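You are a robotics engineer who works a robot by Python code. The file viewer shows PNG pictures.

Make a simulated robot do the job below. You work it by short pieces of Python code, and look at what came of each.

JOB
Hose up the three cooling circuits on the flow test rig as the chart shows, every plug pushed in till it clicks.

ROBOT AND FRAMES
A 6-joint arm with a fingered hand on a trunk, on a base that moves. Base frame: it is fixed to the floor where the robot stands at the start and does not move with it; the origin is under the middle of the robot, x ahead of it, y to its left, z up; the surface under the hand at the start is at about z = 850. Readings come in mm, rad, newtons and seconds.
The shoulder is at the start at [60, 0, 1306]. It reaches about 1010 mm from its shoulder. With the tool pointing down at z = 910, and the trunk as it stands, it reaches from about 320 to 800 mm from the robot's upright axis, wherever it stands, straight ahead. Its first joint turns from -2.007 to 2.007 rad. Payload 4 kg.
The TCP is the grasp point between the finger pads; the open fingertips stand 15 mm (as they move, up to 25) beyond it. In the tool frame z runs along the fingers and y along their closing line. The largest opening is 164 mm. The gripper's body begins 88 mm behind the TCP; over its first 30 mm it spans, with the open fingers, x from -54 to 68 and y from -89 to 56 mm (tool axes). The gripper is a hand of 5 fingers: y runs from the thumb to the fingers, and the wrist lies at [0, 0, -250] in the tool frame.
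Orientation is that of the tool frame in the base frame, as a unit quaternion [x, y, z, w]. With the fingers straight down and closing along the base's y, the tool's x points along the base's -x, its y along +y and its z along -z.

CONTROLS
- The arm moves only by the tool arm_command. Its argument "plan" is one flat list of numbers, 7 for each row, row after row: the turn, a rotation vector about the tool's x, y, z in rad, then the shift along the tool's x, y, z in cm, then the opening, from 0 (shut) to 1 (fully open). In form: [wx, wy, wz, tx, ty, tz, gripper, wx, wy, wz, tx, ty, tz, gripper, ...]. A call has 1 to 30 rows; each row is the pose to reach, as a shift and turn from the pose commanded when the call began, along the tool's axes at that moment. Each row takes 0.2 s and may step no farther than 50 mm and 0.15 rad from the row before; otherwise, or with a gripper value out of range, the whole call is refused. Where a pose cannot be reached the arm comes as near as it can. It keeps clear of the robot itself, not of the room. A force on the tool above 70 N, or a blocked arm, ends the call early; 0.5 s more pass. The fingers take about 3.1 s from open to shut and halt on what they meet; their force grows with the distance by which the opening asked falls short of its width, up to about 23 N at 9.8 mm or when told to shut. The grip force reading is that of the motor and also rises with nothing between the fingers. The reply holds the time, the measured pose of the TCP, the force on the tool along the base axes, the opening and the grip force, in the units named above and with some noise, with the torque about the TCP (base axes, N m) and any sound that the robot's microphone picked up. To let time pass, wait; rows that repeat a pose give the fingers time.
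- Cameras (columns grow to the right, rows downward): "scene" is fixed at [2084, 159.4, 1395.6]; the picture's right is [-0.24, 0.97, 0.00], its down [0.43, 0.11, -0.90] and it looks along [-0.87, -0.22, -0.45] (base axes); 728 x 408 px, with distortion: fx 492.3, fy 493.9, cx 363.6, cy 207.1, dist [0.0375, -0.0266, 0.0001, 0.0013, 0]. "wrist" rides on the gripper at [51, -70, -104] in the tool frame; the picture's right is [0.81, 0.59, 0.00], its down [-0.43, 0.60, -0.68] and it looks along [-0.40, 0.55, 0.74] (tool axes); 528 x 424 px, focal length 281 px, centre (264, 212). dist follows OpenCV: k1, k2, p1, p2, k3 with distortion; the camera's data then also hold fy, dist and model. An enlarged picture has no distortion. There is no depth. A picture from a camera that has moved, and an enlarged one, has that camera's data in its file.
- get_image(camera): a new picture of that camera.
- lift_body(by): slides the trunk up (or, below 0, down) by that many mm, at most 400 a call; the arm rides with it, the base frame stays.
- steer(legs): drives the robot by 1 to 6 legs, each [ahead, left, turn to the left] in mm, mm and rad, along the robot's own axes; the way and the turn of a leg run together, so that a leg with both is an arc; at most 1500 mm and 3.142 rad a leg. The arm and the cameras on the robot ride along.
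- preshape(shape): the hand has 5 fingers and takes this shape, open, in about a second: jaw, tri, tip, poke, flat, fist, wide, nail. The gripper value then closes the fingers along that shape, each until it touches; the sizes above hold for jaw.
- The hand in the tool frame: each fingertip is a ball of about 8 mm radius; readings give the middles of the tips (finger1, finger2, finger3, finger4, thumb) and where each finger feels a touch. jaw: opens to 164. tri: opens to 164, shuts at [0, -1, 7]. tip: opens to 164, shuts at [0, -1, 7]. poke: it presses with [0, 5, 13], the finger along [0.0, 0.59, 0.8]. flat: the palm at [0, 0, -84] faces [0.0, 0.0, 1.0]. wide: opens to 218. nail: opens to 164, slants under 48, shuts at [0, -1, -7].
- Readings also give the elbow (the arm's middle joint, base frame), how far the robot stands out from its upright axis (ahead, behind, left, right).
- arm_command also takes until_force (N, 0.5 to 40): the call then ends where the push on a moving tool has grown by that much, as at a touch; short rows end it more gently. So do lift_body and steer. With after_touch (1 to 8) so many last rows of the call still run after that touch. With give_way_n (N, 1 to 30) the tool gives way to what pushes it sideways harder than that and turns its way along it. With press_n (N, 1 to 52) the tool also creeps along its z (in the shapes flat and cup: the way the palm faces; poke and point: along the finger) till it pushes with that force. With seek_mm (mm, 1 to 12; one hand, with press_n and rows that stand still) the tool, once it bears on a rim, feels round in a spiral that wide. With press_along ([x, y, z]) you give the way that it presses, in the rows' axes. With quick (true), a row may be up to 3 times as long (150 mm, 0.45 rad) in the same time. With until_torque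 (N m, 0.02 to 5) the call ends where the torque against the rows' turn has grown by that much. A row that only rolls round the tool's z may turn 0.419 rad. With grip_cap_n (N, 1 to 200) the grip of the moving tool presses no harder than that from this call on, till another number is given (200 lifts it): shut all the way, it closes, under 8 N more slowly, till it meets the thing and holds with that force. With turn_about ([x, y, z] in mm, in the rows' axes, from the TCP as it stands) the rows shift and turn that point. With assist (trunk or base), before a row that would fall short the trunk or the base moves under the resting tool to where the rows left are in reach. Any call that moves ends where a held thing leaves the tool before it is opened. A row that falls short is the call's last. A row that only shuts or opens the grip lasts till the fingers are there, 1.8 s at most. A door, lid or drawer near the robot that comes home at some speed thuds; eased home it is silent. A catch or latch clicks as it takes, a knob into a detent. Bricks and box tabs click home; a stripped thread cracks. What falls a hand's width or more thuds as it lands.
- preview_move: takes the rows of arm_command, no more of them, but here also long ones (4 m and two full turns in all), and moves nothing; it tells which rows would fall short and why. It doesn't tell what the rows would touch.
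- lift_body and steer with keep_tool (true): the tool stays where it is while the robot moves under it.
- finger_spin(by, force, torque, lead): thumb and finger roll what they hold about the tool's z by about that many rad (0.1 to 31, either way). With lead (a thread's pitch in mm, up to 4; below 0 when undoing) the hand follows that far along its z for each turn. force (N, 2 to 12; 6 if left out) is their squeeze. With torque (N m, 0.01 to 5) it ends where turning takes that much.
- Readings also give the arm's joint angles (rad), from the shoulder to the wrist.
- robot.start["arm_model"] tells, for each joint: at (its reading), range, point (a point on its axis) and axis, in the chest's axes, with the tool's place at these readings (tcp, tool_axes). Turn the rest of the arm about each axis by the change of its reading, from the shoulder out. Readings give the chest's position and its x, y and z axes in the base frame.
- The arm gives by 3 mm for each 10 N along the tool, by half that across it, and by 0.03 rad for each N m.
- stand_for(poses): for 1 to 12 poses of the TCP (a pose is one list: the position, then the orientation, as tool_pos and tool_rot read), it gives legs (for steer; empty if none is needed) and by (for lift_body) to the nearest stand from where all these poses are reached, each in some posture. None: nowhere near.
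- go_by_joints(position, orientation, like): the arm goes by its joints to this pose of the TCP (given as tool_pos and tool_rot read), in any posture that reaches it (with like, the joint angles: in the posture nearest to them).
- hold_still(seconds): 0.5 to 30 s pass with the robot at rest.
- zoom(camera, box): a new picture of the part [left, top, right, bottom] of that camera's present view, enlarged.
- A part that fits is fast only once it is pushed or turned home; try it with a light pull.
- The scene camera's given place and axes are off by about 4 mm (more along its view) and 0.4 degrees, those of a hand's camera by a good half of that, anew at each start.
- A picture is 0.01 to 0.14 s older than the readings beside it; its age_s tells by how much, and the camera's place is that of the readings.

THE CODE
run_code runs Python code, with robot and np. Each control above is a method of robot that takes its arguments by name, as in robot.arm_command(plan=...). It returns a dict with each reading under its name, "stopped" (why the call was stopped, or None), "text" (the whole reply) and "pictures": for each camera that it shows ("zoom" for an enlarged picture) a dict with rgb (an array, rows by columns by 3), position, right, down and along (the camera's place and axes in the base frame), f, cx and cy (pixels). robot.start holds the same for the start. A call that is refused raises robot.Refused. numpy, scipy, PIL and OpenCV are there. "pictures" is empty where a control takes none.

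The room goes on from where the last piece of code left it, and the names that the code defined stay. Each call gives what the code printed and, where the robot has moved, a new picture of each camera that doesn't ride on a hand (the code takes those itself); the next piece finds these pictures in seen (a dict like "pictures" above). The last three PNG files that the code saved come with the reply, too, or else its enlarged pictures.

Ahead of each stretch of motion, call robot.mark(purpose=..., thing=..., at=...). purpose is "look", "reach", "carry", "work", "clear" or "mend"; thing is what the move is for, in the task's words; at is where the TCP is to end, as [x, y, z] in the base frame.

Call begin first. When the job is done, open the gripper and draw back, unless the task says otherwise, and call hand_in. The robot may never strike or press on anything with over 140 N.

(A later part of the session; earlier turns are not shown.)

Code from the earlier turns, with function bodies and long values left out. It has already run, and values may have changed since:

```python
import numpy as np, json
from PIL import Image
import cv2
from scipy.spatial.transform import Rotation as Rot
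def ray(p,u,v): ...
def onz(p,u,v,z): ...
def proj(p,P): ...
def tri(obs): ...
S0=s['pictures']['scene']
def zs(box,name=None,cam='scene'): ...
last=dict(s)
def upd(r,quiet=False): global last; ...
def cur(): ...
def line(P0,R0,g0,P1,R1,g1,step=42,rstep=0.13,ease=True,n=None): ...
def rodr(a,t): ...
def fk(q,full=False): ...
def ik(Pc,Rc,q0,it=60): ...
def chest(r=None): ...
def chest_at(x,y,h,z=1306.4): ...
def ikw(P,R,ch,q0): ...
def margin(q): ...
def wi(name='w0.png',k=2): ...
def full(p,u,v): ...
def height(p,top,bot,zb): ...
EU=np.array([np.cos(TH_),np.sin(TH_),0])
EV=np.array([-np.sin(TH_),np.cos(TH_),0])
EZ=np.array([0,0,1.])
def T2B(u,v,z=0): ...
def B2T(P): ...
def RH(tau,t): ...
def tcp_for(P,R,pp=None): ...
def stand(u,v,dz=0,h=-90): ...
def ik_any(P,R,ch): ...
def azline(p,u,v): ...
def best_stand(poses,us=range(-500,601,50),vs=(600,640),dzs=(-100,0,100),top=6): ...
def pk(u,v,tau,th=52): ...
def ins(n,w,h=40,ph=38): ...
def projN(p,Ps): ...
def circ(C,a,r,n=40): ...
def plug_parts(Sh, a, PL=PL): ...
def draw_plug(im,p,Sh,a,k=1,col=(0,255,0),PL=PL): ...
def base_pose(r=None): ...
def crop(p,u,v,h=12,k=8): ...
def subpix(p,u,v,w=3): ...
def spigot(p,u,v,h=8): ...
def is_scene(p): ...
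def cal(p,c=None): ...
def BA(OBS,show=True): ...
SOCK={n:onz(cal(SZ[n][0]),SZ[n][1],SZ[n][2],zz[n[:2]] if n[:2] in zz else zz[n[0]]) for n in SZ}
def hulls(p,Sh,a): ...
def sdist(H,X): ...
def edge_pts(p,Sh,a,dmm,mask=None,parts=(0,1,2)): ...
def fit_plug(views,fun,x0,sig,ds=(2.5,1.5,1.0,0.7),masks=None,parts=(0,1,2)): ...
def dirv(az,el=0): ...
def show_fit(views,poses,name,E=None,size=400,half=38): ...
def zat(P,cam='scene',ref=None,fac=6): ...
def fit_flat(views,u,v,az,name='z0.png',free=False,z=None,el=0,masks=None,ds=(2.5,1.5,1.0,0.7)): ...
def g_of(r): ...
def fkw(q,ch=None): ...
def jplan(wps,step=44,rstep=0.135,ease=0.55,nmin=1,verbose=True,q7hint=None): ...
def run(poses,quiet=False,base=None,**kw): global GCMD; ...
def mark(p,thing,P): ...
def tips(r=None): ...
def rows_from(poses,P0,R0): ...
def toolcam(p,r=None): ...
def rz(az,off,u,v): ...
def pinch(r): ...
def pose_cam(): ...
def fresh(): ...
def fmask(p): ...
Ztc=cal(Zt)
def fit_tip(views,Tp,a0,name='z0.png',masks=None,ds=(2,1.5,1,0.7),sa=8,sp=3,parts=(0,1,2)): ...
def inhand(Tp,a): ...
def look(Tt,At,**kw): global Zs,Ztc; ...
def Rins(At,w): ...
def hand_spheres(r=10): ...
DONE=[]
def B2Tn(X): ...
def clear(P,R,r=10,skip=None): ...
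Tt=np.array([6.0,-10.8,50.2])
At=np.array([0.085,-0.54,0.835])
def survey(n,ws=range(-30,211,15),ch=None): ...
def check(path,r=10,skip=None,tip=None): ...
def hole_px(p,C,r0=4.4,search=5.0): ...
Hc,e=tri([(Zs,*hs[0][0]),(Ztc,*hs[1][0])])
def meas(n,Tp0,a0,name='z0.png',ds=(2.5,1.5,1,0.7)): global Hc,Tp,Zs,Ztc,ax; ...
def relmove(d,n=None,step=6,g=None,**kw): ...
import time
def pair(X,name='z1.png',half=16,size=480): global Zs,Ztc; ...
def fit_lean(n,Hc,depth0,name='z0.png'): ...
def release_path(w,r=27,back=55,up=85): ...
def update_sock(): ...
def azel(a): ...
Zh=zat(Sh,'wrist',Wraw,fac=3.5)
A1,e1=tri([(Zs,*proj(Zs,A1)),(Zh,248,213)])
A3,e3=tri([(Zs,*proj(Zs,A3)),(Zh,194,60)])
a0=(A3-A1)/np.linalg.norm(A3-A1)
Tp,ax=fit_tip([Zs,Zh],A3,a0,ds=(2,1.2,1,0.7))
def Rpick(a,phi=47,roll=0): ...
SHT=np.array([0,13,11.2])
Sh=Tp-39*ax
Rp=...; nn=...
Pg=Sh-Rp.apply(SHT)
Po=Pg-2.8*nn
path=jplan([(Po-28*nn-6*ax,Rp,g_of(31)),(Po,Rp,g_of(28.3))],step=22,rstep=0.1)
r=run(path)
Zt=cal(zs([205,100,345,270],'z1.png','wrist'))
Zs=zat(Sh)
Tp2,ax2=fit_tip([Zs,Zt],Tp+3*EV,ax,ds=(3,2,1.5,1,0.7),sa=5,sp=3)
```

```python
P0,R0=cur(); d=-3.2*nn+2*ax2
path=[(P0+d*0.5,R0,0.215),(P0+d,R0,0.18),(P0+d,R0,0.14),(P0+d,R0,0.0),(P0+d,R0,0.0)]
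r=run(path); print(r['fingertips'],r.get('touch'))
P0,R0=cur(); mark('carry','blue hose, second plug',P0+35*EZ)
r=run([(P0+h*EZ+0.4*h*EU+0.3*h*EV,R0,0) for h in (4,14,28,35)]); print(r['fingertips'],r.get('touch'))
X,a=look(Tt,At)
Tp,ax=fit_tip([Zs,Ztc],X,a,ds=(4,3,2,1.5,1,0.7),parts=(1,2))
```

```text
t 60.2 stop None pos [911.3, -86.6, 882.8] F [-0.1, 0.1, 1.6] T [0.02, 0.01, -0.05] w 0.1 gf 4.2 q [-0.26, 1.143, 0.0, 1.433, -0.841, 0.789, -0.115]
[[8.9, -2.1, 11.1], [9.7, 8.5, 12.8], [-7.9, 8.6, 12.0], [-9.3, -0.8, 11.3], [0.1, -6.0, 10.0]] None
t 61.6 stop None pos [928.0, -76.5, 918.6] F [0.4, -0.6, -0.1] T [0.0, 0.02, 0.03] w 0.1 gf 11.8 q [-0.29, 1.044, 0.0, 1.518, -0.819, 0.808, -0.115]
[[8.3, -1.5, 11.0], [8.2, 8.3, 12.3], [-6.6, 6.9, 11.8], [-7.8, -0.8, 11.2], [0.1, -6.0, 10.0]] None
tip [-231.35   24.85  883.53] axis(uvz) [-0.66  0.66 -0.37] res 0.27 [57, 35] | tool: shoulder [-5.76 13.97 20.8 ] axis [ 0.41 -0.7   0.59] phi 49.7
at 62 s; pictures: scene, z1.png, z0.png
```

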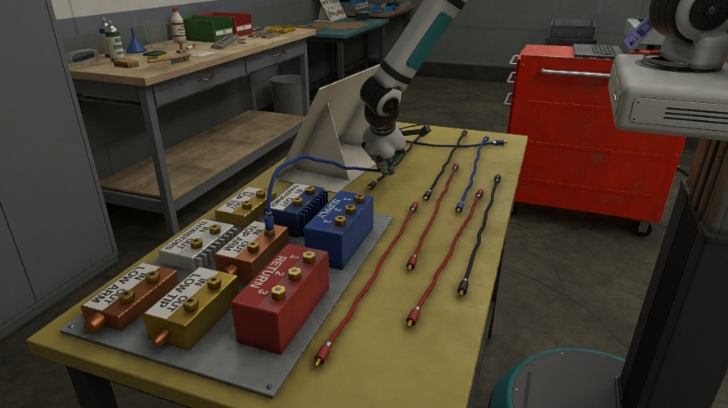

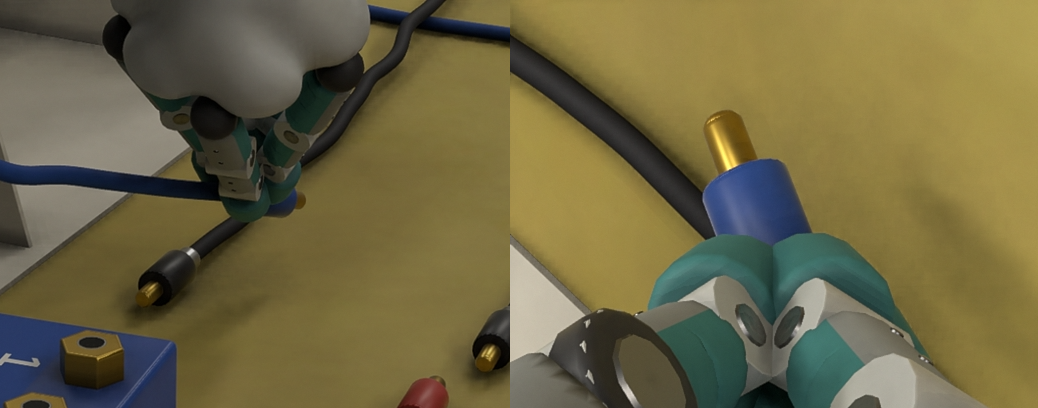

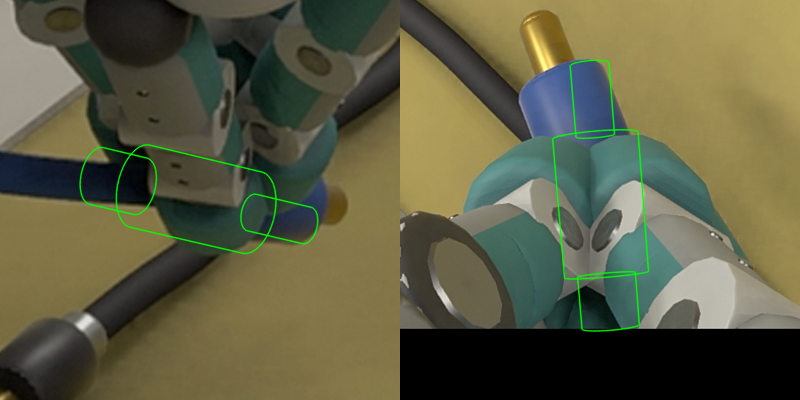

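```python
X,e=tri([(Zs,411,201),(Ztc,213,120)]); print(B2T(X),e)
P,R=cur()
for ph in (45,60):
    Tp,ax=fit_tip([Zs,Ztc],X,R.apply([0,-np.sin(np.radians(ph)),np.cos(np.radians(ph))]),ds=(2,1.5,1,0.7),parts=(1,2))
Zt=cal(zs([205,100,345,270],'z1.png','wrist'))
```

```text
[-243.84   26.63  883.06] [0.7115489451918712, 0.7115489451917665]
tip [-244.73   25.77  882.53] axis(uvz) [-0.86  0.4  -0.33] res 0.16 [49, 85] | tool: shoulder [ 2.08  4.95 24.86] axis [ 0.09 -0.72  0.68] phi 46.5
tip [-245.63   26.18  882.94] axis(uvz) [-0.82  0.57  0.06] res 0.16 [49, 52] | tool: shoulder [ 1.3  12.44 39.26] axis [ 0.11 -0.94  0.32] phi 71.4
at 64 s; pictures: z0.png, z1.png
```

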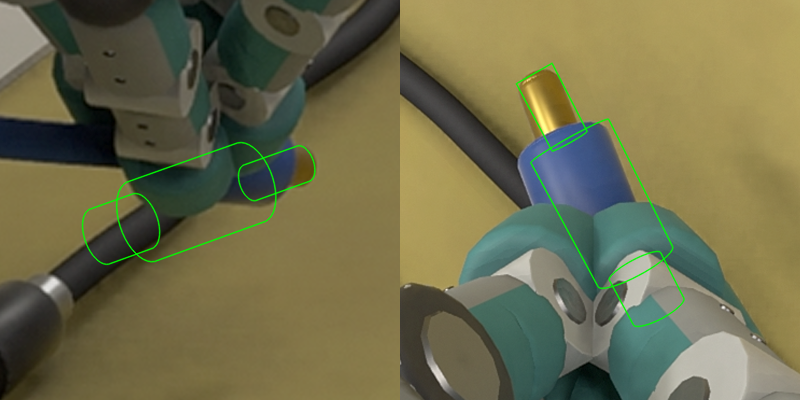

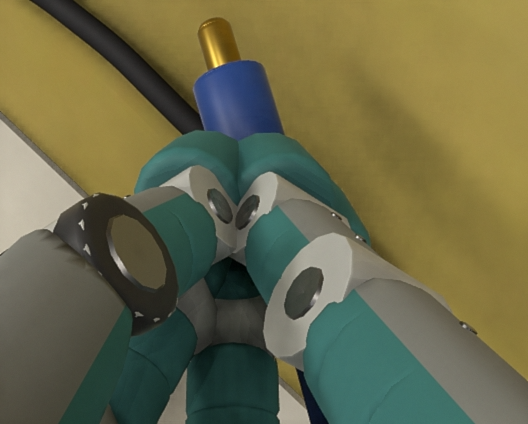

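```python
Tp,ax=fit_tip([Zs,Ztc],X,R.apply([0,-np.sin(np.radians(45)),np.cos(np.radians(45))]),ds=(2,1.5,1,0.7),parts=(1,2))
Tt,At=inhand(Tp,ax); n='S1'
survey(n,range(60,136,15))
Ri=Rins(At,95); Pi=SOCK[n]+22*EZ-Ri.apply(Tt)
path=jplan([(T2B(-120,45,1020),RH(140,0),0),(Pi+45*EZ-15*EU,Ri,0),(Pi,Ri,0)],step=36,rstep=0.11)
check(path); print(np.array([B2T(P+R.apply(Tt)) for P,R,g in path])[::2])
mark('carry','blue hose, second plug to SUPPLY 1',Pi)
r=run(path); print(r['fingertips'],r.get('touch'))
X,a=look(Tt,At)
Tp,ax=fit_tip([Zs,Ztc],X,a,ds=(4,3,2,1.5,1,0.7),parts=(1,2))
```

```text
tip [-244.73   25.77  882.53] axis(uvz) [-0.86  0.4  -0.33] res 0.16 [49, 85] | tool: shoulder [ 2.08  4.95 24.86] axis [ 0.09 -0.72  0.68] phi 46.5
S1 60 (24, 'S2*') margin 0.61
S1 75 (29, 'S2*') margin 0.68
S1 90 (30, 'S') margin 0.55
S1 105 (29, 'S') margin 0.48
S1 120 (26, 'S') margin 0.47
S1 135 (23, 'S') margin 0.52
rows 20 joint margins [1.31 0.87 0.44 1.99 0.6  2.31] q end [-0.64  0.69  0.    2.08  0.83 -0.52 -0.51]
min clearance (53, 'table') at row 1 of 20
[[-244.45   27.79  887.69]
 [-225.46   39.55  921.56]
 [-179.71   50.77  952.61]
 [-130.26   65.68  969.04]
 [ -73.05   69.41  971.55]
 [ -19.2    62.    972.43]
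 [  15.31   52.94  976.03]
 [  28.13   46.85  984.85]
 [  30.16   42.37 1004.61]
 [  47.9    38.28  977.65]]
t 68.9 stop None pos [1178.6, -53.6, 1022.2] F [-0.4, 0.5, 0.3] T [0.01, 0.03, 0.0] w 0.1 gf 23.2 q [-0.642, 0.677, 0.0, 2.093, 0.822, -0.531, -0.494]
[[6.5, -1.1, 10.4], [8.2, 8.3, 12.3], [-4.9, 8.6, 11.3], [-6.4, 0.7, 9.9], [0.1, -6.0, 10.0]] None
tip [ 52.15  41.57 970.93] axis(uvz) [ 0.05 -0.03 -1.  ] res 0.18 [109, 87] | tool: shoulder [ 5.    5.35 23.06] axis [ 0.14 -0.69  0.71] phi 44.5
at 70 s; pictures: scene, z1.png, z0.png
```

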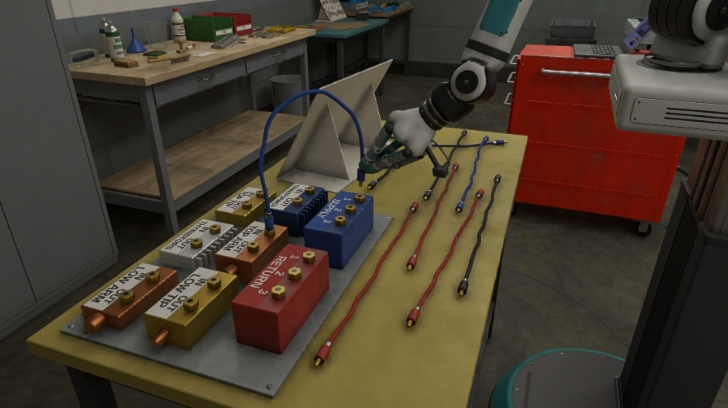

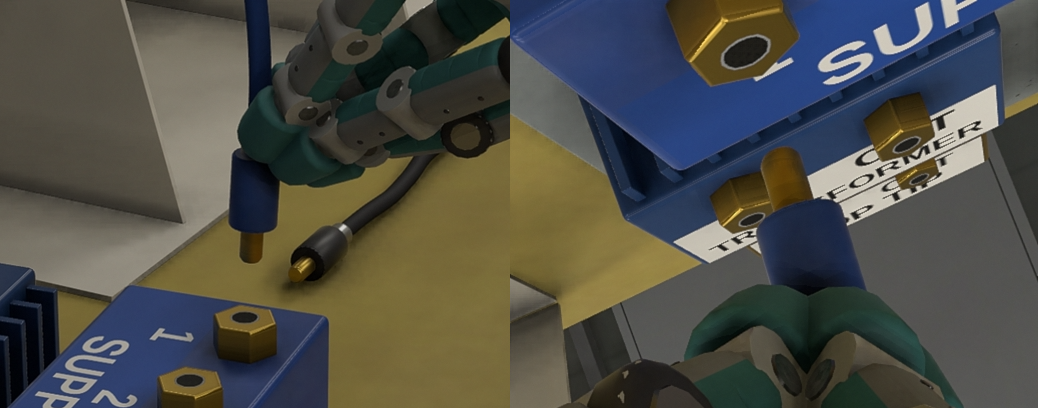

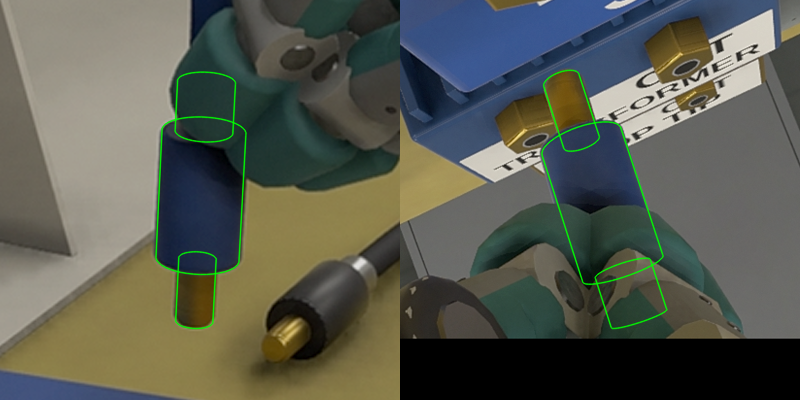

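```python
def settle(t=0.8): time.sleep(t)
def align(n,Tt,At,ds=(3,2,1.5,1,0.7),name='z0.png'):
    global Zs,Ztc,Tp,ax,Hc,HPX
    P,R=fresh(); X=P+R.apply(Tt); a=R.apply(At); C=SOCK[n]
    Wr=robot.get_image(camera='wrist')['pictures']['wrist']
    Ztc=zat((X+C)/2+8*EZ,'wrist',Wr,fac=3); Zs=zat((X+C)/2+10*EZ)
    Tp,ax=fit_tip([Zs,Ztc],X,a,ds=ds,parts=(1,2),name=None,sa=4)
    hs=[hole_px(p,C) for p in (Zs,Ztc)]; Hc,e=tri([(Zs,*hs[0][0]),(Ztc,*hs[1][0])])
    print('hole',B2T(Hc),'vs map',B2T(Hc)-B2T(C),'e',round(e[0],2),'r,score',[(round(h[1],2),round(h[2],2)) for h in hs],'| hole-tip',B2T(Hc)-B2T(Tp),'tilt',round(np.degrees(np.arccos(-ax[2])),1))
    tl=[]
    for p,h in zip((Zs,Ztc),hs):
        M=(Tp+Hc)/2+10*EZ; c=proj(p,M); sc=p['f']/((M-p['position'])@p['along']); hh=32*sc; k=440/(2*hh)
        q=dict(p); q['f']=p['f']*k; q['cx']=(p['cx']-c[0]+hh)*k; q['cy']=(p['cy']-c[1]+hh)*k
        im=cv2.warpAffine(p['rgb'],np.array([[k,0,(hh-c[0])*k],[0,k,(hh-c[1])*k]]),(440,440),flags=cv2.INTER_CUBIC); im=(255*(im/255.)**0.75).astype(np.uint8)
        draw_plug(im,q,Tp-39*ax,ax); pc=(h[0]-c+hh)*k; cv2.drawMarker(im,(int(round(pc[0])),int(round(pc[1]))),(255,0,0),0,9); tl.append(im)
    Image.fromarray(np.hstack(tl)).save(name)
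    return Hc-Tp
d=align(n,Tt,At)
```

```text
tip [ 52.02  41.71 970.89] axis(uvz) [ 0.05 -0.03 -1.  ] res 0.18 [107, 87] | tool: shoulder [ 5.03  5.2  22.82] axis [ 0.13 -0.7   0.71] phi 44.5
hole [ 53.43  39.79 948.8 ] vs map [3.05 1.15 1.3 ] e 0.22 r,score [(np.float64(5.24), 0.34), (np.float64(5.34), 0.41)] | hole-tip [  1.4   -1.92 -22.09] tilt 3.2
at 72 s; pictures: z0.png
```

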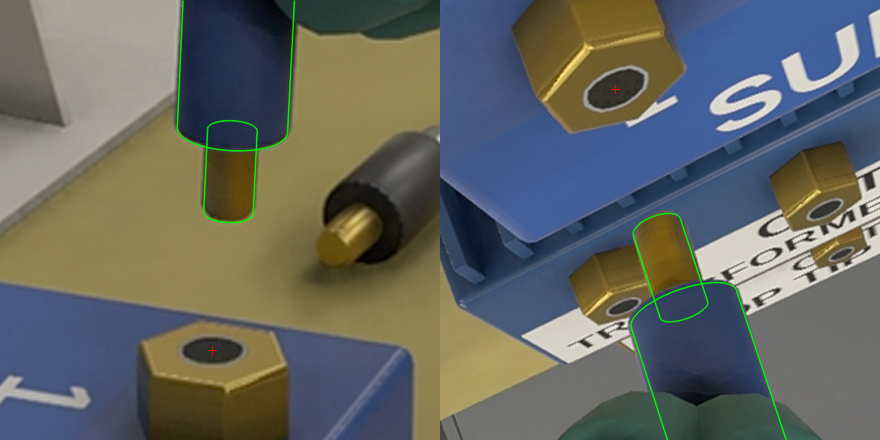

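```python
def approach(above=3.0,gain=1.0,nrows=None):
    P0,R0=cur(); Rc,_=Rot.align_vectors([-EZ],[ax]); Rc=Rot.from_rotvec(Rc.as_rotvec()*gain)
    tl=R0.inv().apply(Tp-P0); tgt=Hc+above*EZ; k=nrows or max(2,int(np.ceil(np.linalg.norm(tgt-Tp)/7))); path=[]
    for i in range(1,k+1):
        f=i/k; fl=min(1,i/max(1,k-1)); R=Rot.from_rotvec(Rc.as_rotvec()*fl)*R0
        t=Tp+np.r_[(tgt-Tp)[:2]*fl,(tgt-Tp)[2]*f]; path.append((t-R.apply(tl),R,0))
    return path
path=approach(); mark('carry','blue hose, second plug to SUPPLY 1',path[-1][0])
r=run(path); settle(); pair(Hc+5*EZ)
```

```text
t 73.2 stop None pos [1180.4, -57.0, 1004.0] F [0.3, 0.2, -0.3] T [0.0, -0.02, -0.01] w 0.1 gf 23.2 q [-0.649, 0.73, 0.0, 2.033, 0.934, -0.503, -0.623]
at 75 s; pictures: scene, z1.png
```

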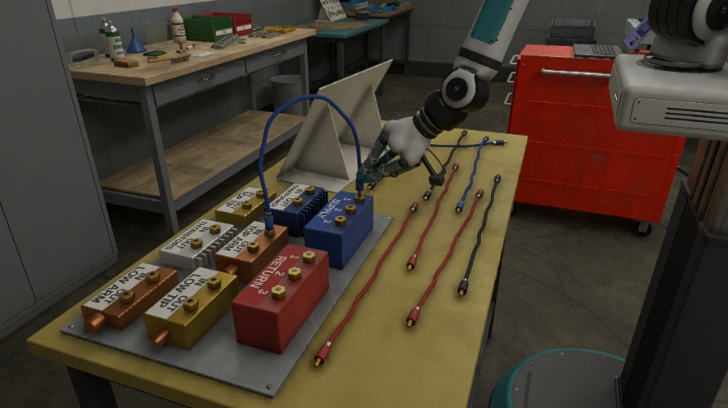

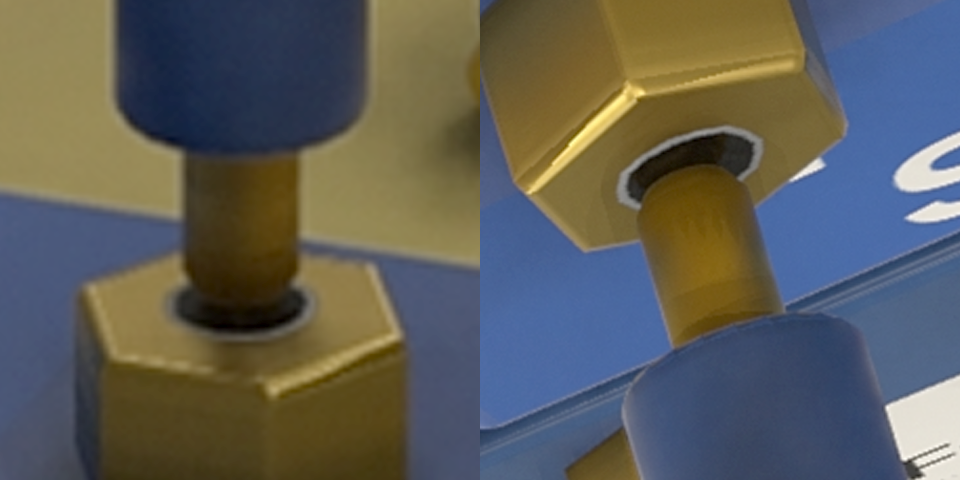

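```python
def radial():
    c,_=chest(); d=cur()[0]-c; d[2]=0; return d/np.linalg.norm(d)
def push_path(free=11,load=18,ff=0.25,nf=4,nl=7):
    P0,R0=cur(); rd=radial()
    return [(P0-EZ*free*i/nf,R0,0) for i in range(1,nf+1)]+[(P0-EZ*free-(EZ+ff*rd)*load*i/nl,R0,0) for i in range(1,nl+1)]
def heard(r): return [l for l in r['text'].split('\n') if l.startswith('heard')]
P0,R0=cur(); mark('work','blue hose plug into SUPPLY 1',P0-16*EZ)
r=run(push_path(),until_force=30,give_way_n=2); print(r['text']); print('moved',cur()[0]-P0,np.degrees((cur()[1]*R0.inv()).as_rotvec()))
pair(Hc+5*EZ,half=28)
```

```text
t 77.4 stop None pos [1181.0, -52.8, 984.8] F [1.7, 0.5, 19.5] T [-0.37, -0.12, 0.05] w 0.1 gf 5.1 q [-0.656, 0.789, 0.0, 2.032, 0.834, -0.565, -0.508]
time: 77.4
tool_pos: [1181.0, -52.8, 984.8]
tool_rot: [0.917, 0.061, -0.044, 0.393]
force: [1.7, 0.5, 19.5]
torque: [-0.37, -0.12, 0.05]
width: 0.1
gripper_force: 5.1
shape: jaw
fingertips: [[7.1, 1.3, 9.9], [8.3, 9.5, 13.3], [-6.4, 9.8, 11.6], [-6.1, 2.2, 10.7], [-0.1, -6.8, 8.7]]
joint angles: [-0.656, 0.789, 0.0, 2.032, 0.834, -0.565, -0.508]
elbow: [1106.7, 271.7, 1528.4]
joints allow a turn about the tool's z of: [3.491, -2.443]
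trunk travel left (down, up): [-834.0, 156.0]
robot x, y, heading: [970.8, 571.8, -1.7]
stands out: [621.0, 322.0, 339.0, 320.0]
chest position: [973.9, 570.1, 1306.7]
chest axes: [[-0.1244, -0.9922, 0.0001], [0.9922, -0.1244, -0.0015], [0.0015, 0.0, 1.0]]
heard: snap
moved [  0.6   4.2 -19.2] [-1.93 -0.44  0.15]
at 78 s; pictures: scene, z1.png
```

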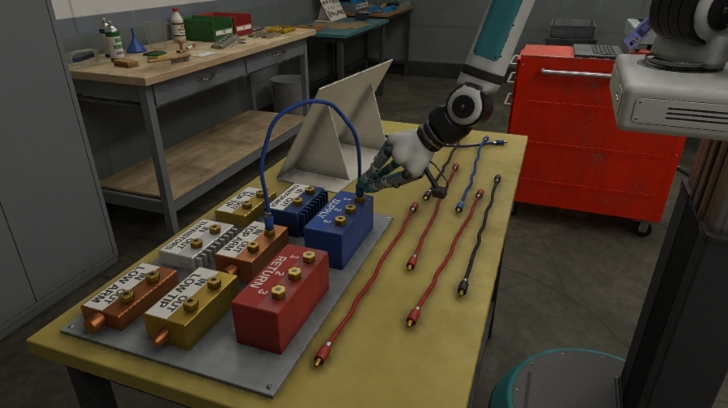

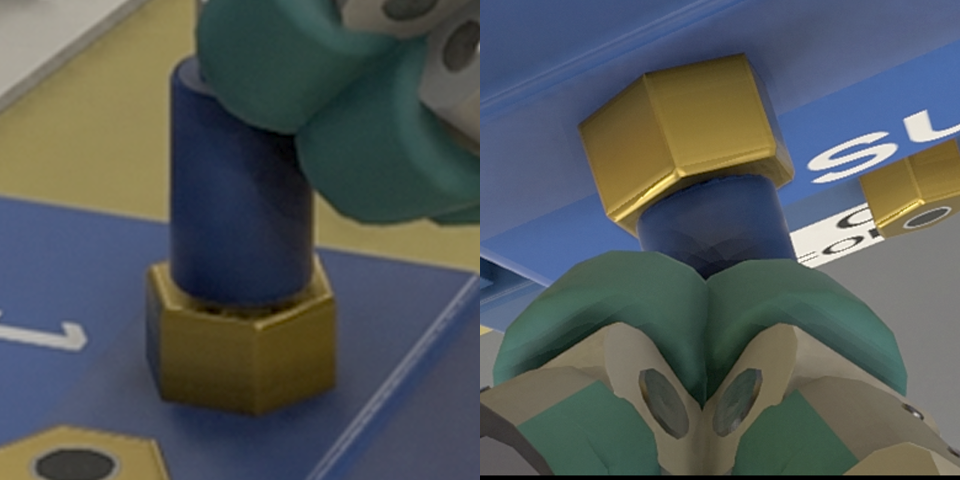

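```python
def pullcheck(c=0.55,pull=3.5,ff=0.2):
    Fz=last['force'][2]; rd=radial(); P0=cur()[0]
    r=relmove(EZ*(c*(Fz+pull))+rd*ff*c*Fz,4); print('moved',cur()[0]-P0,heard(r)); return r
r=pullcheck()
pair(Hc+5*EZ,half=28)
v1=zat(T2B(-140,225,858)); 
xp=fit_flat([v1],-155,226,0,ds=(5,3,2,1.2,0.8))
```

```text
t 81.3 stop None pos [1181.7, -53.1, 987.1] F [2.5, 0.8, -1.8] T [0.06, -0.01, 0.08] w 0.1 gf 13.1 q [-0.653, 0.768, 0.0, 2.033, 0.873, -0.532, -0.555]
moved [ 0.7 -0.3  2.3] []
plug shoulder u,v,az,z,el [-156.47  219.88    8.16  858.     -0.  ] res 0.11 [66]
at 82 s; pictures: scene, z1.png, z0.png
```

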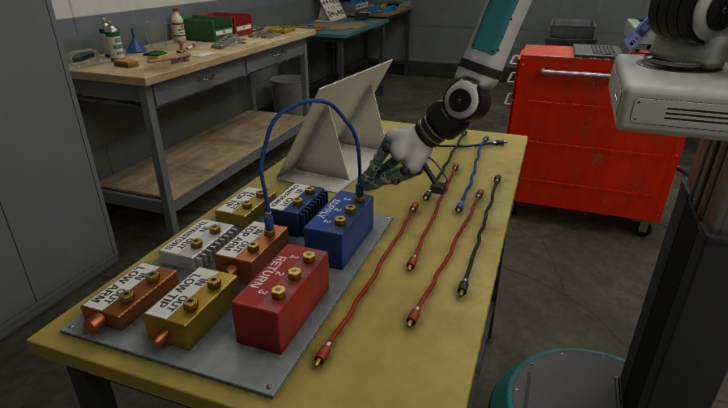

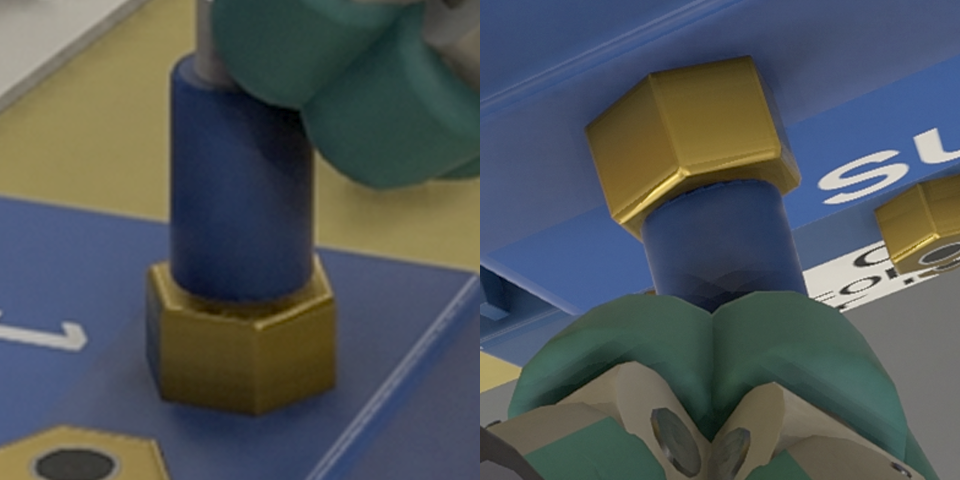

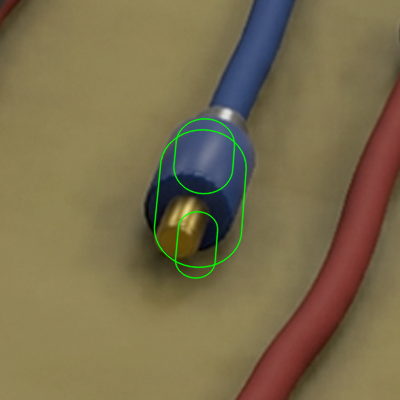

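```python
def prep(p):
    if '_b' not in p: p['_b']=np.sqrt(cv2.GaussianBlur(p['rgb'].astype(np.float32),(0,0),1.0))
    return p['_b']
def sil(p,Sh,a,parts=(0,1,2)):
    Hs=hulls(p,Sh,a); sc=p['f']/((Sh-p['position'])@p['along']); XX=[];NN=[]
    for k in parts:
        H=Hs[k]; B=np.roll(H,-1,0); L=np.linalg.norm(B-H,axis=1)+1e-9; S=np.r_[0,np.cumsum(L)]
        ss=np.arange(0,S[-1],1.5*sc); i=np.minimum(np.searchsorted(S,ss,'right')-1,len(H)-1)
        X=H[i]+(B-H)[i]*((ss-S[i])/L[i])[:,None]; E=(B-H)[i]/L[i][:,None]; N=np.c_[E[:,1],-E[:,0]]
        ok=np.ones(len(X),bool)
        for j in range(3):
            if j!=k: ok&=sdist(Hs[j],X)>0.3*sc
        XX.append(X[ok]);NN.append(N[ok])
    return np.concatenate(XX),np.concatenate(NN),sc
def coarse(p,Sh,a,rng=8,mask=None,parts=(0,1,2)):
    """best image shift (mm at the plug's depth) of the silhouette"""
    im=prep(p); X,N,sc=sil(p,Sh,a,parts); g=np.arange(-rng,rng+.01,0.6)*sc; D=np.stack(np.meshgrid(g,g),-1).reshape(-1,2)
    H,W=im.shape[:2]
    def at(Q): 
        x=np.clip(np.round(Q[...,0]).astype(int),0,W-1); y=np.clip(np.round(Q[...,1]).astype(int),0,H-1); return im[y,x],(mask[y,x] if mask is not None else 0)
    Q=D[:,None]+X[None]; w=max(0.6*sc,1.2); (A,m1),(B,m2)=at(Q+N*w),at(Q-N*w)
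    G=np.minimum(np.linalg.norm(A-B,axis=2),2.5)
    if mask is not None: G=np.where(m1|m2,0.6,G)
    sco=G.mean(1); j=sco.argmax(); return D[j],float(sco[j])
def find_flat(p,u,v,az,z=858,el=0,rng=9,daz=15,name='z0.png'):
    best=None
    for da in np.arange(-daz,daz+.1,3):
        Sh=T2B(u,v,z); a=dirv(az+da,el); D,sco=coarse(p,Sh,a,rng,fmask(p))
        if best is None or sco>best[0]: best=(sco,onz(p,*(proj(p,Sh)+D),z),az+da)
    t=B2T(best[1]); return fit_flat([p],t[0],t[1],best[2],z=z,el=el,ds=(1.2,0.8),name=name,masks=[fmask(p)])
xp=find_flat(v1,-158,224,0)
DONE.append('S1')
def hover_for(Sh,a,phi=48,roll=0,off=(0,13,85.)):
    R,_=Rpick(a,phi,roll); return Sh-R.apply(off),R
Sh=T2B(xp[0],xp[1],858); Ph,Rp=hover_for(Sh,dirv(xp[2]))
P0,R0=cur(); h=dirv(95)
pre=[(P0-1.0*EZ,R0,g_of(26))]
sv=dict(last); GCMD=g_of(26)
path=jplan([(P0+45*h+20*EZ,R0,g_of(30)),(T2B(-60,190,1030),RH(45,0),g_of(42)),(Ph+40*EZ,Rp,g_of(48)),(Ph,Rp,g_of(48))]); GCMD=0
check(pre+path,skip='S1'); print(np.array([B2T(P) for P,R,g in path])[::2])
```

```text
plug shoulder u,v,az,z,el [-163.02  220.43    0.38  858.      0.01] res 0.17 [82]
rows 24 joint margins [1.25 0.79 0.4  1.86 0.55 1.86] q end [0.36 0.87 0.   2.07 1.   0.83 0.25]
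min clearance (24, 'S') at row 1 of 25
[[  46.62   72.66  991.09]
 [  55.95   99.91 1028.21]
 [  81.5   103.14 1043.9 ]
 [  88.8   120.13 1043.57]
 [  69.47  142.84 1036.95]
 [  25.19  164.32 1031.06]
 [ -38.25  183.9  1029.79]
 [-110.07  202.9  1024.03]
 [-154.32  216.5  1014.37]
 [-183.99  221.14 1005.88]
 [-207.94  217.09  993.25]
 [-209.62  220.03  940.83]]
at 82 s; pictures: z0.png
```

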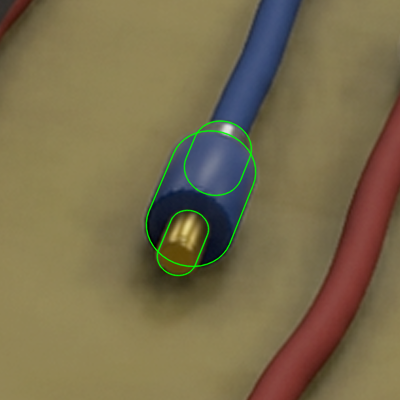

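```python
GCMD=g_of(26)
path=jplan([(P0+45*h+20*EZ,R0,g_of(30)),(Ph+45*EZ,Rp,g_of(48)),(Ph,Rp,g_of(48))]); GCMD=0
check(pre+path,skip='S1'); print(np.array([B2T(P) for P,R,g in path])[::2])
```

```text
rows 21 joint margins [1.25 0.98 0.4  1.86 0.54 2.45] q end [0.36 0.87 0.   2.07 1.   0.83 0.25]
min clearance (24, 'S') at row 1 of 22
[[  47.5    72.28  991.94]
 [  27.61  106.64  998.5 ]
 [ -17.88  109.25  974.48]
 [ -60.27  119.18  955.13]
 [ -97.15  134.58  942.19]
 [-128.11  153.18  936.25]
 [-153.68  172.87  937.5 ]
 [-175.05  191.86  945.83]
 [-193.81  208.69  960.55]
 [-210.16  219.94  973.59]
 [-210.24  220.12  929.87]]
at 82 s; pictures: none, as the robot has not moved
```

```python
Rm=path[10][1]; GCMD=g_of(26)
path=jplan([(P0+45*h+20*EZ,R0,g_of(30)),(T2B(-105,165,995),Rm,g_of(42)),(Ph+30*EZ,Rp,g_of(48)),(Ph,Rp,g_of(48))]); GCMD=0
check(pre+path,skip='S1'); print(np.array([B2T(P) for P,R,g in path])[::2])
mark('clear','blue hose plug in SUPPLY 1',path[4][0]); run(pre)
mark('reach','second blue hose, first plug',Ph)
r=run(path,base=pre[-1][:2]); settle(); fresh()
def hoverlook(Sh,a,free=False,ds=(2,1.2,0.8)):
    global Zh,Zs
    Wr=wi(); Zh=zat(Sh+a*10,'wrist',Wr,fac=3.5); Zs=zat(Sh+a*10); t=B2T(Sh); az,el=azel(a)
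    return find_flat(Zh,t[0],t[1],az,z=t[2],el=el,rng=8,daz=9)
xp=hoverlook(Sh,dirv(xp[2]))
```

```text
rows 22 joint margins [1.25 0.82 0.34 1.86 0.57 2.45] q end [0.36 0.87 0.   2.07 1.   0.83 0.25]
min clearance (24, 'S') at row 1 of 23
[[  47.26   72.16  991.13]
 [  40.54  106.28 1020.02]
 [  22.65  107.88 1021.49]
 [  -4.72  115.4  1014.46]
 [ -40.65  129.92 1005.61]
 [ -84.96  152.97  997.58]
 [-133.71  182.47  989.94]
 [-166.73  204.6   983.45]
 [-188.89  219.02  980.22]
 [-205.07  223.6   976.54]
 [-209.65  219.77  940.34]]
t 83.5 stop None pos [1179.2, -53.4, 987.8] F [-0.2, 0.6, -0.4] T [-0.01, 0.01, 0.01] w 35.4 gf 0.0 q [-0.653, 0.771, 0.0, 2.032, 0.873, -0.536, -0.555]
t 88.8 stop None pos [937.8, 127.9, 930.6] F [-0.1, 0.2, -0.3] T [0.02, -0.02, 0.0] w 78.2 gf 0.0 q [0.358, 0.867, 0.0, 2.073, 0.998, 0.826, 0.25]
plug shoulder u,v,az,z,el [-163.33  218.21    0.61  858.     -0.  ] res 0.29 [151]
at 89 s; pictures: scene, w0.png, z0.png
```

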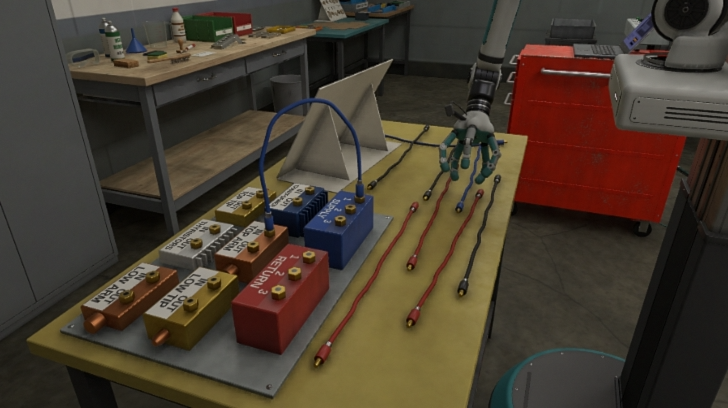

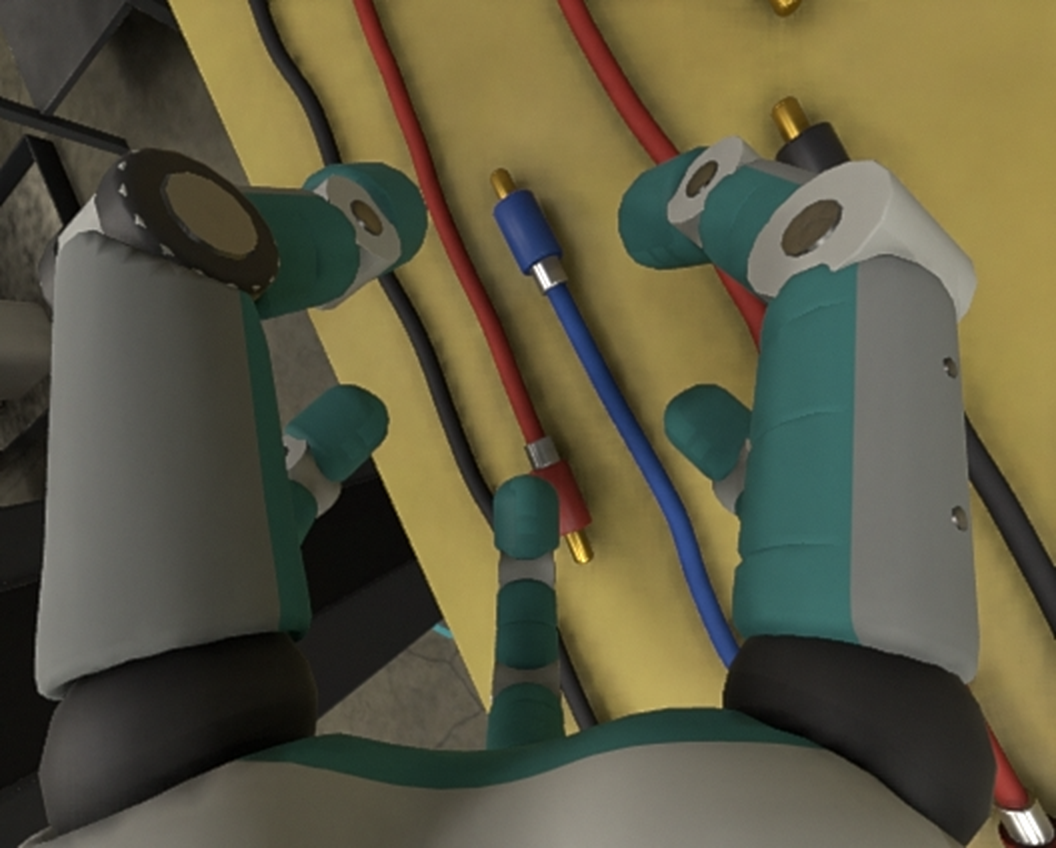

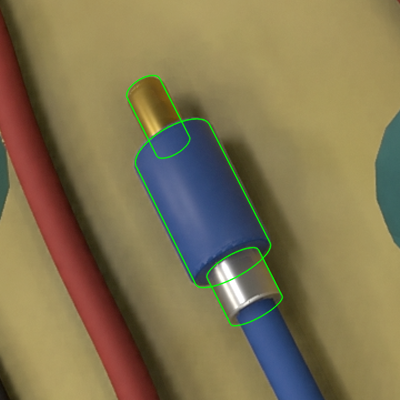

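```python
Wr=cal(robot.get_image(camera='wrist')['pictures']['wrist'])
def hose_pts(p,col,z=854):
    im=p['rgb'].astype(float); R_,G_,B_=im[...,0],im[...,1],im[...,2]
    m=dict(red=(R_>1.7*G_)&(R_>50),blue=(B_>1.35*G_)&(B_>1.6*R_)&(B_>35))[col]
    ys,xs=np.nonzero(m); d=p['along']+np.outer((xs-p['cx'])/p['f'],p['right'])+np.outer((ys-p['cy'])/p['f'],p['down'])
    X=p['position']+d*((z-p['position'][2])/d[:,2])[:,None]; return B2Tn(X)
X=hose_pts(Wr,'red')
for u in (-160,-175,-190,-205,-220):
    m=(abs(X[:,0]-u)<3)&(X[:,1]>225)&(X[:,1]<280); m2=(abs(X[:,0]-u)<3)&(X[:,1]<210)&(X[:,1]>140); print(u,X[m,1].mean().round(1),X[m2,1].mean().round(1) if m2.any() else None)
```

```text
-160 249.4 None
-175 249.8 None
-190 250.9 None
-205 252.4 164.9
-220 253.1 165.4
at 89 s; pictures: none, as the robot has not moved
```

```python
def descend(Sh,a,phi=48,roll=0,side=0.,sink=0.8,back=10.):
    """open fingertips (r 28) to the level of the plug's axis, `back` mm behind the shoulder"""
    R,nn=Rpick(a,phi,roll); lat=np.cross(nn,a)
    Pg=Sh-back*a+sink*nn-R.apply([0,22.6,6.3]); sd=side if isinstance(side,np.ndarray) else lat*side
    P0,R0=cur(); W=[(Pg-nn*26-a*5+sd,g_of(30.5)),(Pg-nn*12-a*1+sd,g_of(28.3)),(Pg-nn*4+sd,g_of(28.3)),(Pg-nn*1+sd*0.4,g_of(28.3)),(Pg,g_of(28.3))]
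    return line(P0,R0,GCMD,W[0][0],R,W[0][1],step=20,ease=False,rstep=0.1)+[(P,R,g) for P,g in W[1:]],nn
def closeup(name='z1.png'):
    global Zt
    Zt=cal(zs([205,100,345,270],name,'wrist')); return Zt
a=dirv(0.5); Sh=T2B(-163.3,218.5,858)
path,nn=descend(Sh,a,side=-4.5*EV); mark('reach','second blue hose, first plug',path[-1][0])
r=run(path); print(r['fingertips'],r.get('touch'),[B2T(t) for t in tips()[1:3]]); closeup()
```

```text
t 90.7 stop None pos [990.4, 122.6, 876.6] F [-2.0, -1.5, 6.4] T [0.15, 0.21, 0.08] w 39.7 gf 0.0 q [0.234, 1.004, 0.0, 2.042, 1.204, 0.759, 0.138]
[[25.6, -7.7, 5.7], [15.0, 21.7, 6.0], [-13.8, 18.1, 4.4], [-24.3, -7.6, 5.9], [0.4, -27.0, 6.0]] [None, [15.2, 28.0, 10.6], None, None, None] [array([-172.44,  203.7 ,  857.62]), array([-170.88,  232.49,  861.3 ])]
at 91 s; pictures: scene, z1.png
```

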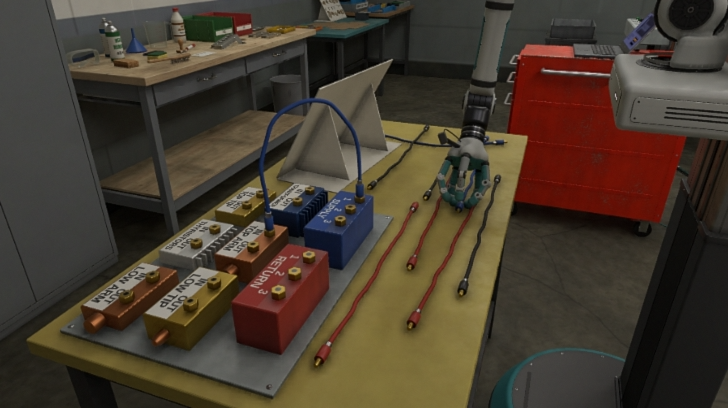

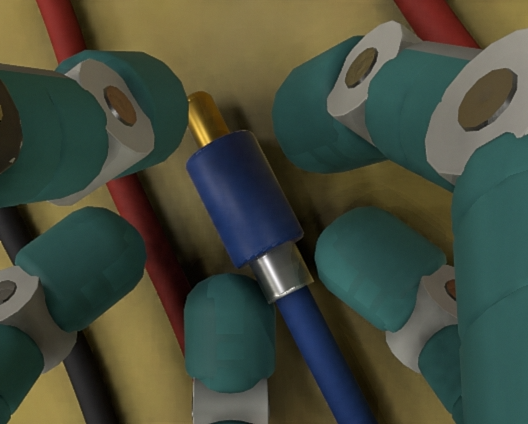

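```python
def close(d):
    P0,R0=cur()
    r=run([(P0+d*0.4,R0,0.215),(P0+d*0.8,R0,0.18),(P0+d,R0,0.14),(P0+d,R0,0.0),(P0+d,R0,0.0)]); print(r['fingertips'],r.get('touch')); return r
def find_held(name='z0.png',show=True):
    """pose of the held plug from the wrist view alone (shoulder tied to the fingers) and then with the scene view"""
    global Zs,Ztc,Tp,ax,Tt,At
    P,R=fresh(); Ztc=cal(zs([195,85,335,197],None,'wrist')); m=fmask(Ztc); res=[]
    for ph in range(24,58,4):
        for yaw in (-8,0,8):
            at=np.array([np.sin(np.radians(yaw)),-np.sin(np.radians(ph)),np.cos(np.radians(ph))]); at/=np.linalg.norm(at)
            sh=np.array([2,12.5,13])+6*at; Sh=P+R.apply(sh); a=R.apply(at)
            D,sco=coarse(Ztc,Sh,a,9,m,parts=(1,2)); sc=Ztc['f']/((Sh-Ztc['position'])@Ztc['along'])
            res.append((sco-0.004*np.linalg.norm(D)/sc,Sh+(D[0]*Ztc['right']+D[1]*Ztc['down'])/sc,a,ph,yaw))
    res.sort(key=lambda x:-x[0]); _,Sh,a,ph,yaw=res[0]
    Zs=zat(Sh+20*a); D,sco=coarse(Zs,Sh,a,6,fmask(Zs),parts=(1,2)); 
    X,e=tri([(Ztc,*proj(Ztc,Sh+39*a)),(Zs,*(proj(Zs,Sh+39*a)+D))]); print('coarse',ph,yaw,round(res[0][0],2),round(sco,2),'e',round(e[0],1))
    if e[0]>1.5: X=Sh+39*a
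    Tp,ax=fit_tip([Zs,Ztc],X,a,ds=(1.5,1,0.7),parts=(1,2),sa=5,name=name); Tt,At=inhand(Tp,ax)
r=close(-0.5*EZ)
P0,R0=cur(); mark('carry','second blue hose, first plug',P0+70*EZ)
path=jplan([(P0+25*EZ+3*EU,R0,0),(P0+75*EZ+45*EU-15*EV,RH(10,20),0)],step=25,rstep=0.1)
r=run(path); print(r['fingertips'],r.get('touch')); settle(); find_held()
```

```text
t 94.8 stop None pos [989.9, 122.2, 876.6] F [-1.2, -0.8, 3.1] T [0.0, -0.03, 0.0] w 0.0 gf 5.2 q [0.237, 1.005, 0.0, 2.04, 1.208, 0.764, 0.133]
[[7.6, -2.0, 10.8], [10.2, 10.0, 8.3], [-7.1, 6.5, 12.3], [-8.3, -1.6, 10.6], [-0.8, -8.6, 10.9]] None
rows 8 joint margins [1.72 0.98 0.41 1.66 0.64 2.29] q end [-0.09  0.67  0.    2.15  0.8   0.5   0.72]
t 97.8 stop None pos [1034.9, 103.5, 951.4] F [0.1, 0.4, -0.6] T [0.01, -0.03, 0.01] w 0.0 gf 5.3 q [-0.084, 0.667, 0.0, 2.159, 0.81, 0.499, 0.702]
[[6.6, -1.0, 9.4], [10.2, 10.0, 8.3], [-4.7, 6.6, 10.9], [-7.1, -2.1, 10.7], [-0.2, -7.7, 9.6]] None
coarse 40 8 1.8 2.33 e 0.4
tip [-75.65 201.14 910.58] axis(uvz) [ 0.91  0.   -0.41] res 0.19 [109, 84] | tool: shoulder [ 4.69  5.8  23.67] axis [ 0.16 -0.69  0.7 ] phi 44.7
at 99 s; pictures: scene, z0.png
```

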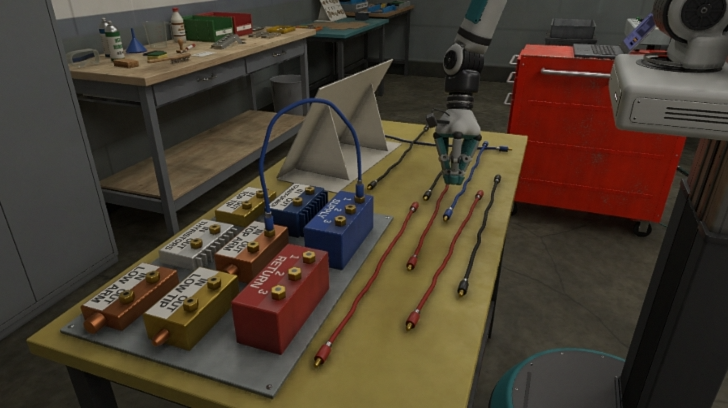

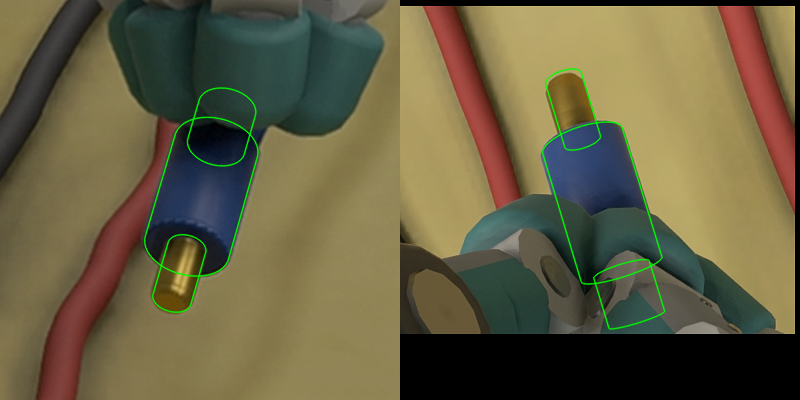

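```python
n='S2'; survey(n,range(45,106,15))
def tip_pose(u,v,z,R): return T2B(u,v,z)-R.apply(Tt),R,0
Ri=Rins(At,78); Pi=SOCK[n]+20*EZ-Ri.apply(Tt)
path=jplan([tip_pose(60,205,950,RH(35,-10)),(Pi+22*EZ+25*EV,Ri,0),(Pi,Ri,0)],step=38,rstep=0.11)
check(path); print(np.array([B2T(P+R.apply(Tt)) for P,R,g in path])[::2])
```

```text
S2 45 (21, 'S3*') margin 0.37
S2 60 (24, 'S3*') margin 0.57
S2 75 (23, 'S1*') margin 0.75
S2 90 (12, 'S1*') margin 0.67
S2 105 (1, 'S1*') margin 0.58
rows 21 joint margins [1.11 0.92 0.42 1.31 0.76 0.86] q end [-0.81  0.79  0.    1.82 -1.55  0.64  2.14]
min clearance (38, 'S1*') at row 21 of 21
[[-67.22 202.51 912.37]
 [-10.62 216.64 923.39]
 [ 36.81 228.61 933.64]
 [ 56.66 220.37 942.99]
 [ 59.58 197.64 952.8 ]
 [ 57.19 172.4  961.89]
 [ 57.82 146.25 971.38]
 [ 64.39 119.58 981.14]
 [ 78.41  93.16 989.49]
 [101.72  65.09 990.11]
 [103.04  38.57 967.5 ]]
at 99 s; pictures: none, as the robot has not moved
```

```python
Ri=Rins(At,72); Pi=SOCK[n]+20*EZ-Ri.apply(Tt)
path=jplan([tip_pose(75,190,955,RH(40,-14)),(Pi+20*EZ+25*EV,Ri,0),(Pi,Ri,0)],step=38,rstep=0.11)
check(path)
mark('carry','second blue hose, first plug to SUPPLY 2',Pi)
r=run(path); settle(); print(r['fingertips']); d=align(n,Tt,At)
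```

```text
rows 20 joint margins [1.09 0.95 0.42 1.46 0.69 0.9 ] q end [-0.83  0.82  0.    1.76 -1.41  0.7   2.09]
min clearance (40, 'S1*') at row 20 of 20
t 104.0 stop None pos [1241.1, -63.0, 1018.5] F [0.1, 0.4, -0.3] T [0.04, -0.02, 0.02] w 0.0 gf 22.8 q [-0.827, 0.827, 0.0, 1.752, -1.408, 0.71, 2.087]
[[6.6, -1.0, 9.4], [6.7, 9.9, 7.5], [0.7, 4.6, 8.8], [-6.0, 0.8, 10.0], [-0.3, -7.5, 7.4]]
tip [103.    36.03 963.89] axis(uvz) [-0.01  0.06 -1.  ] res 0.13 [21, 56] | tool: shoulder [ 4.14  7.02 26.84] axis [ 0.15 -0.73  0.66] phi 47.9
hole [106.56  40.09 949.08] vs map [3.51 1.51 1.58] e 0.31 r,score [(np.float64(5.1), 0.36), (np.float64(5.27), 0.39)] | hole-tip [  3.56   4.06 -14.81] tilt 3.2
at 106 s; pictures: scene, z0.png
```

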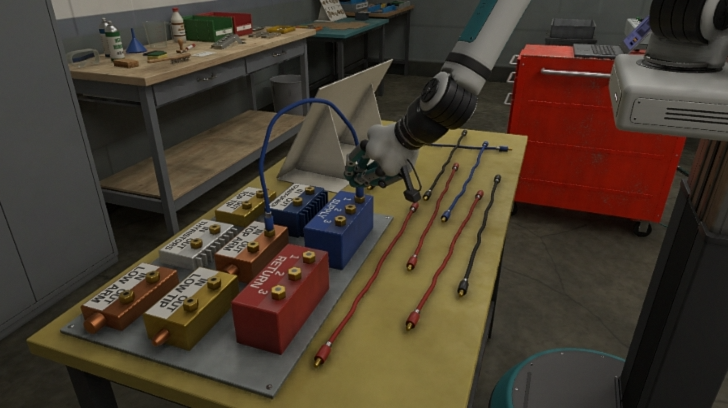

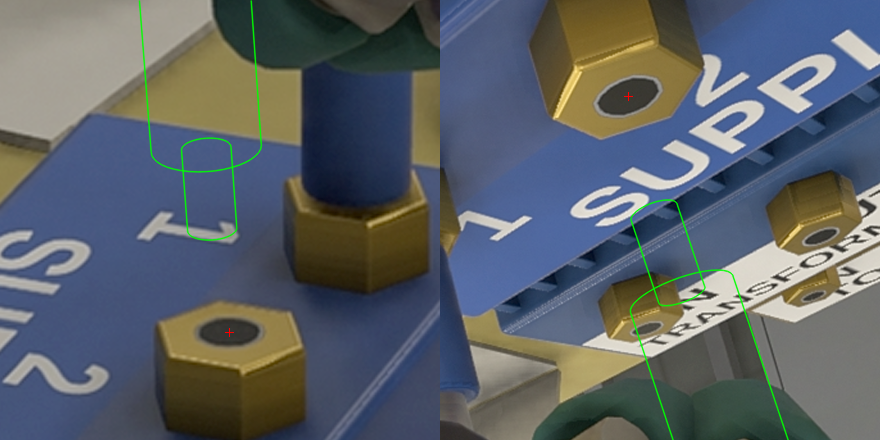

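```python
c=onz(cal(S0),446,216,858); v1=zat(c); Image.fromarray(v1['rgb']).save('z1.png'); t=B2T(c); print(t)
xp=find_flat(v1,t[0]-18,t[1],-3,rng=12)
```

```text
[-93.93 199.35 858.  ]
plug shoulder u,v,az,z,el [-106.28  199.56   -3.29  858.      0.  ] res 0.15 [89]
at 106 s; pictures: z1.png, z0.png
```

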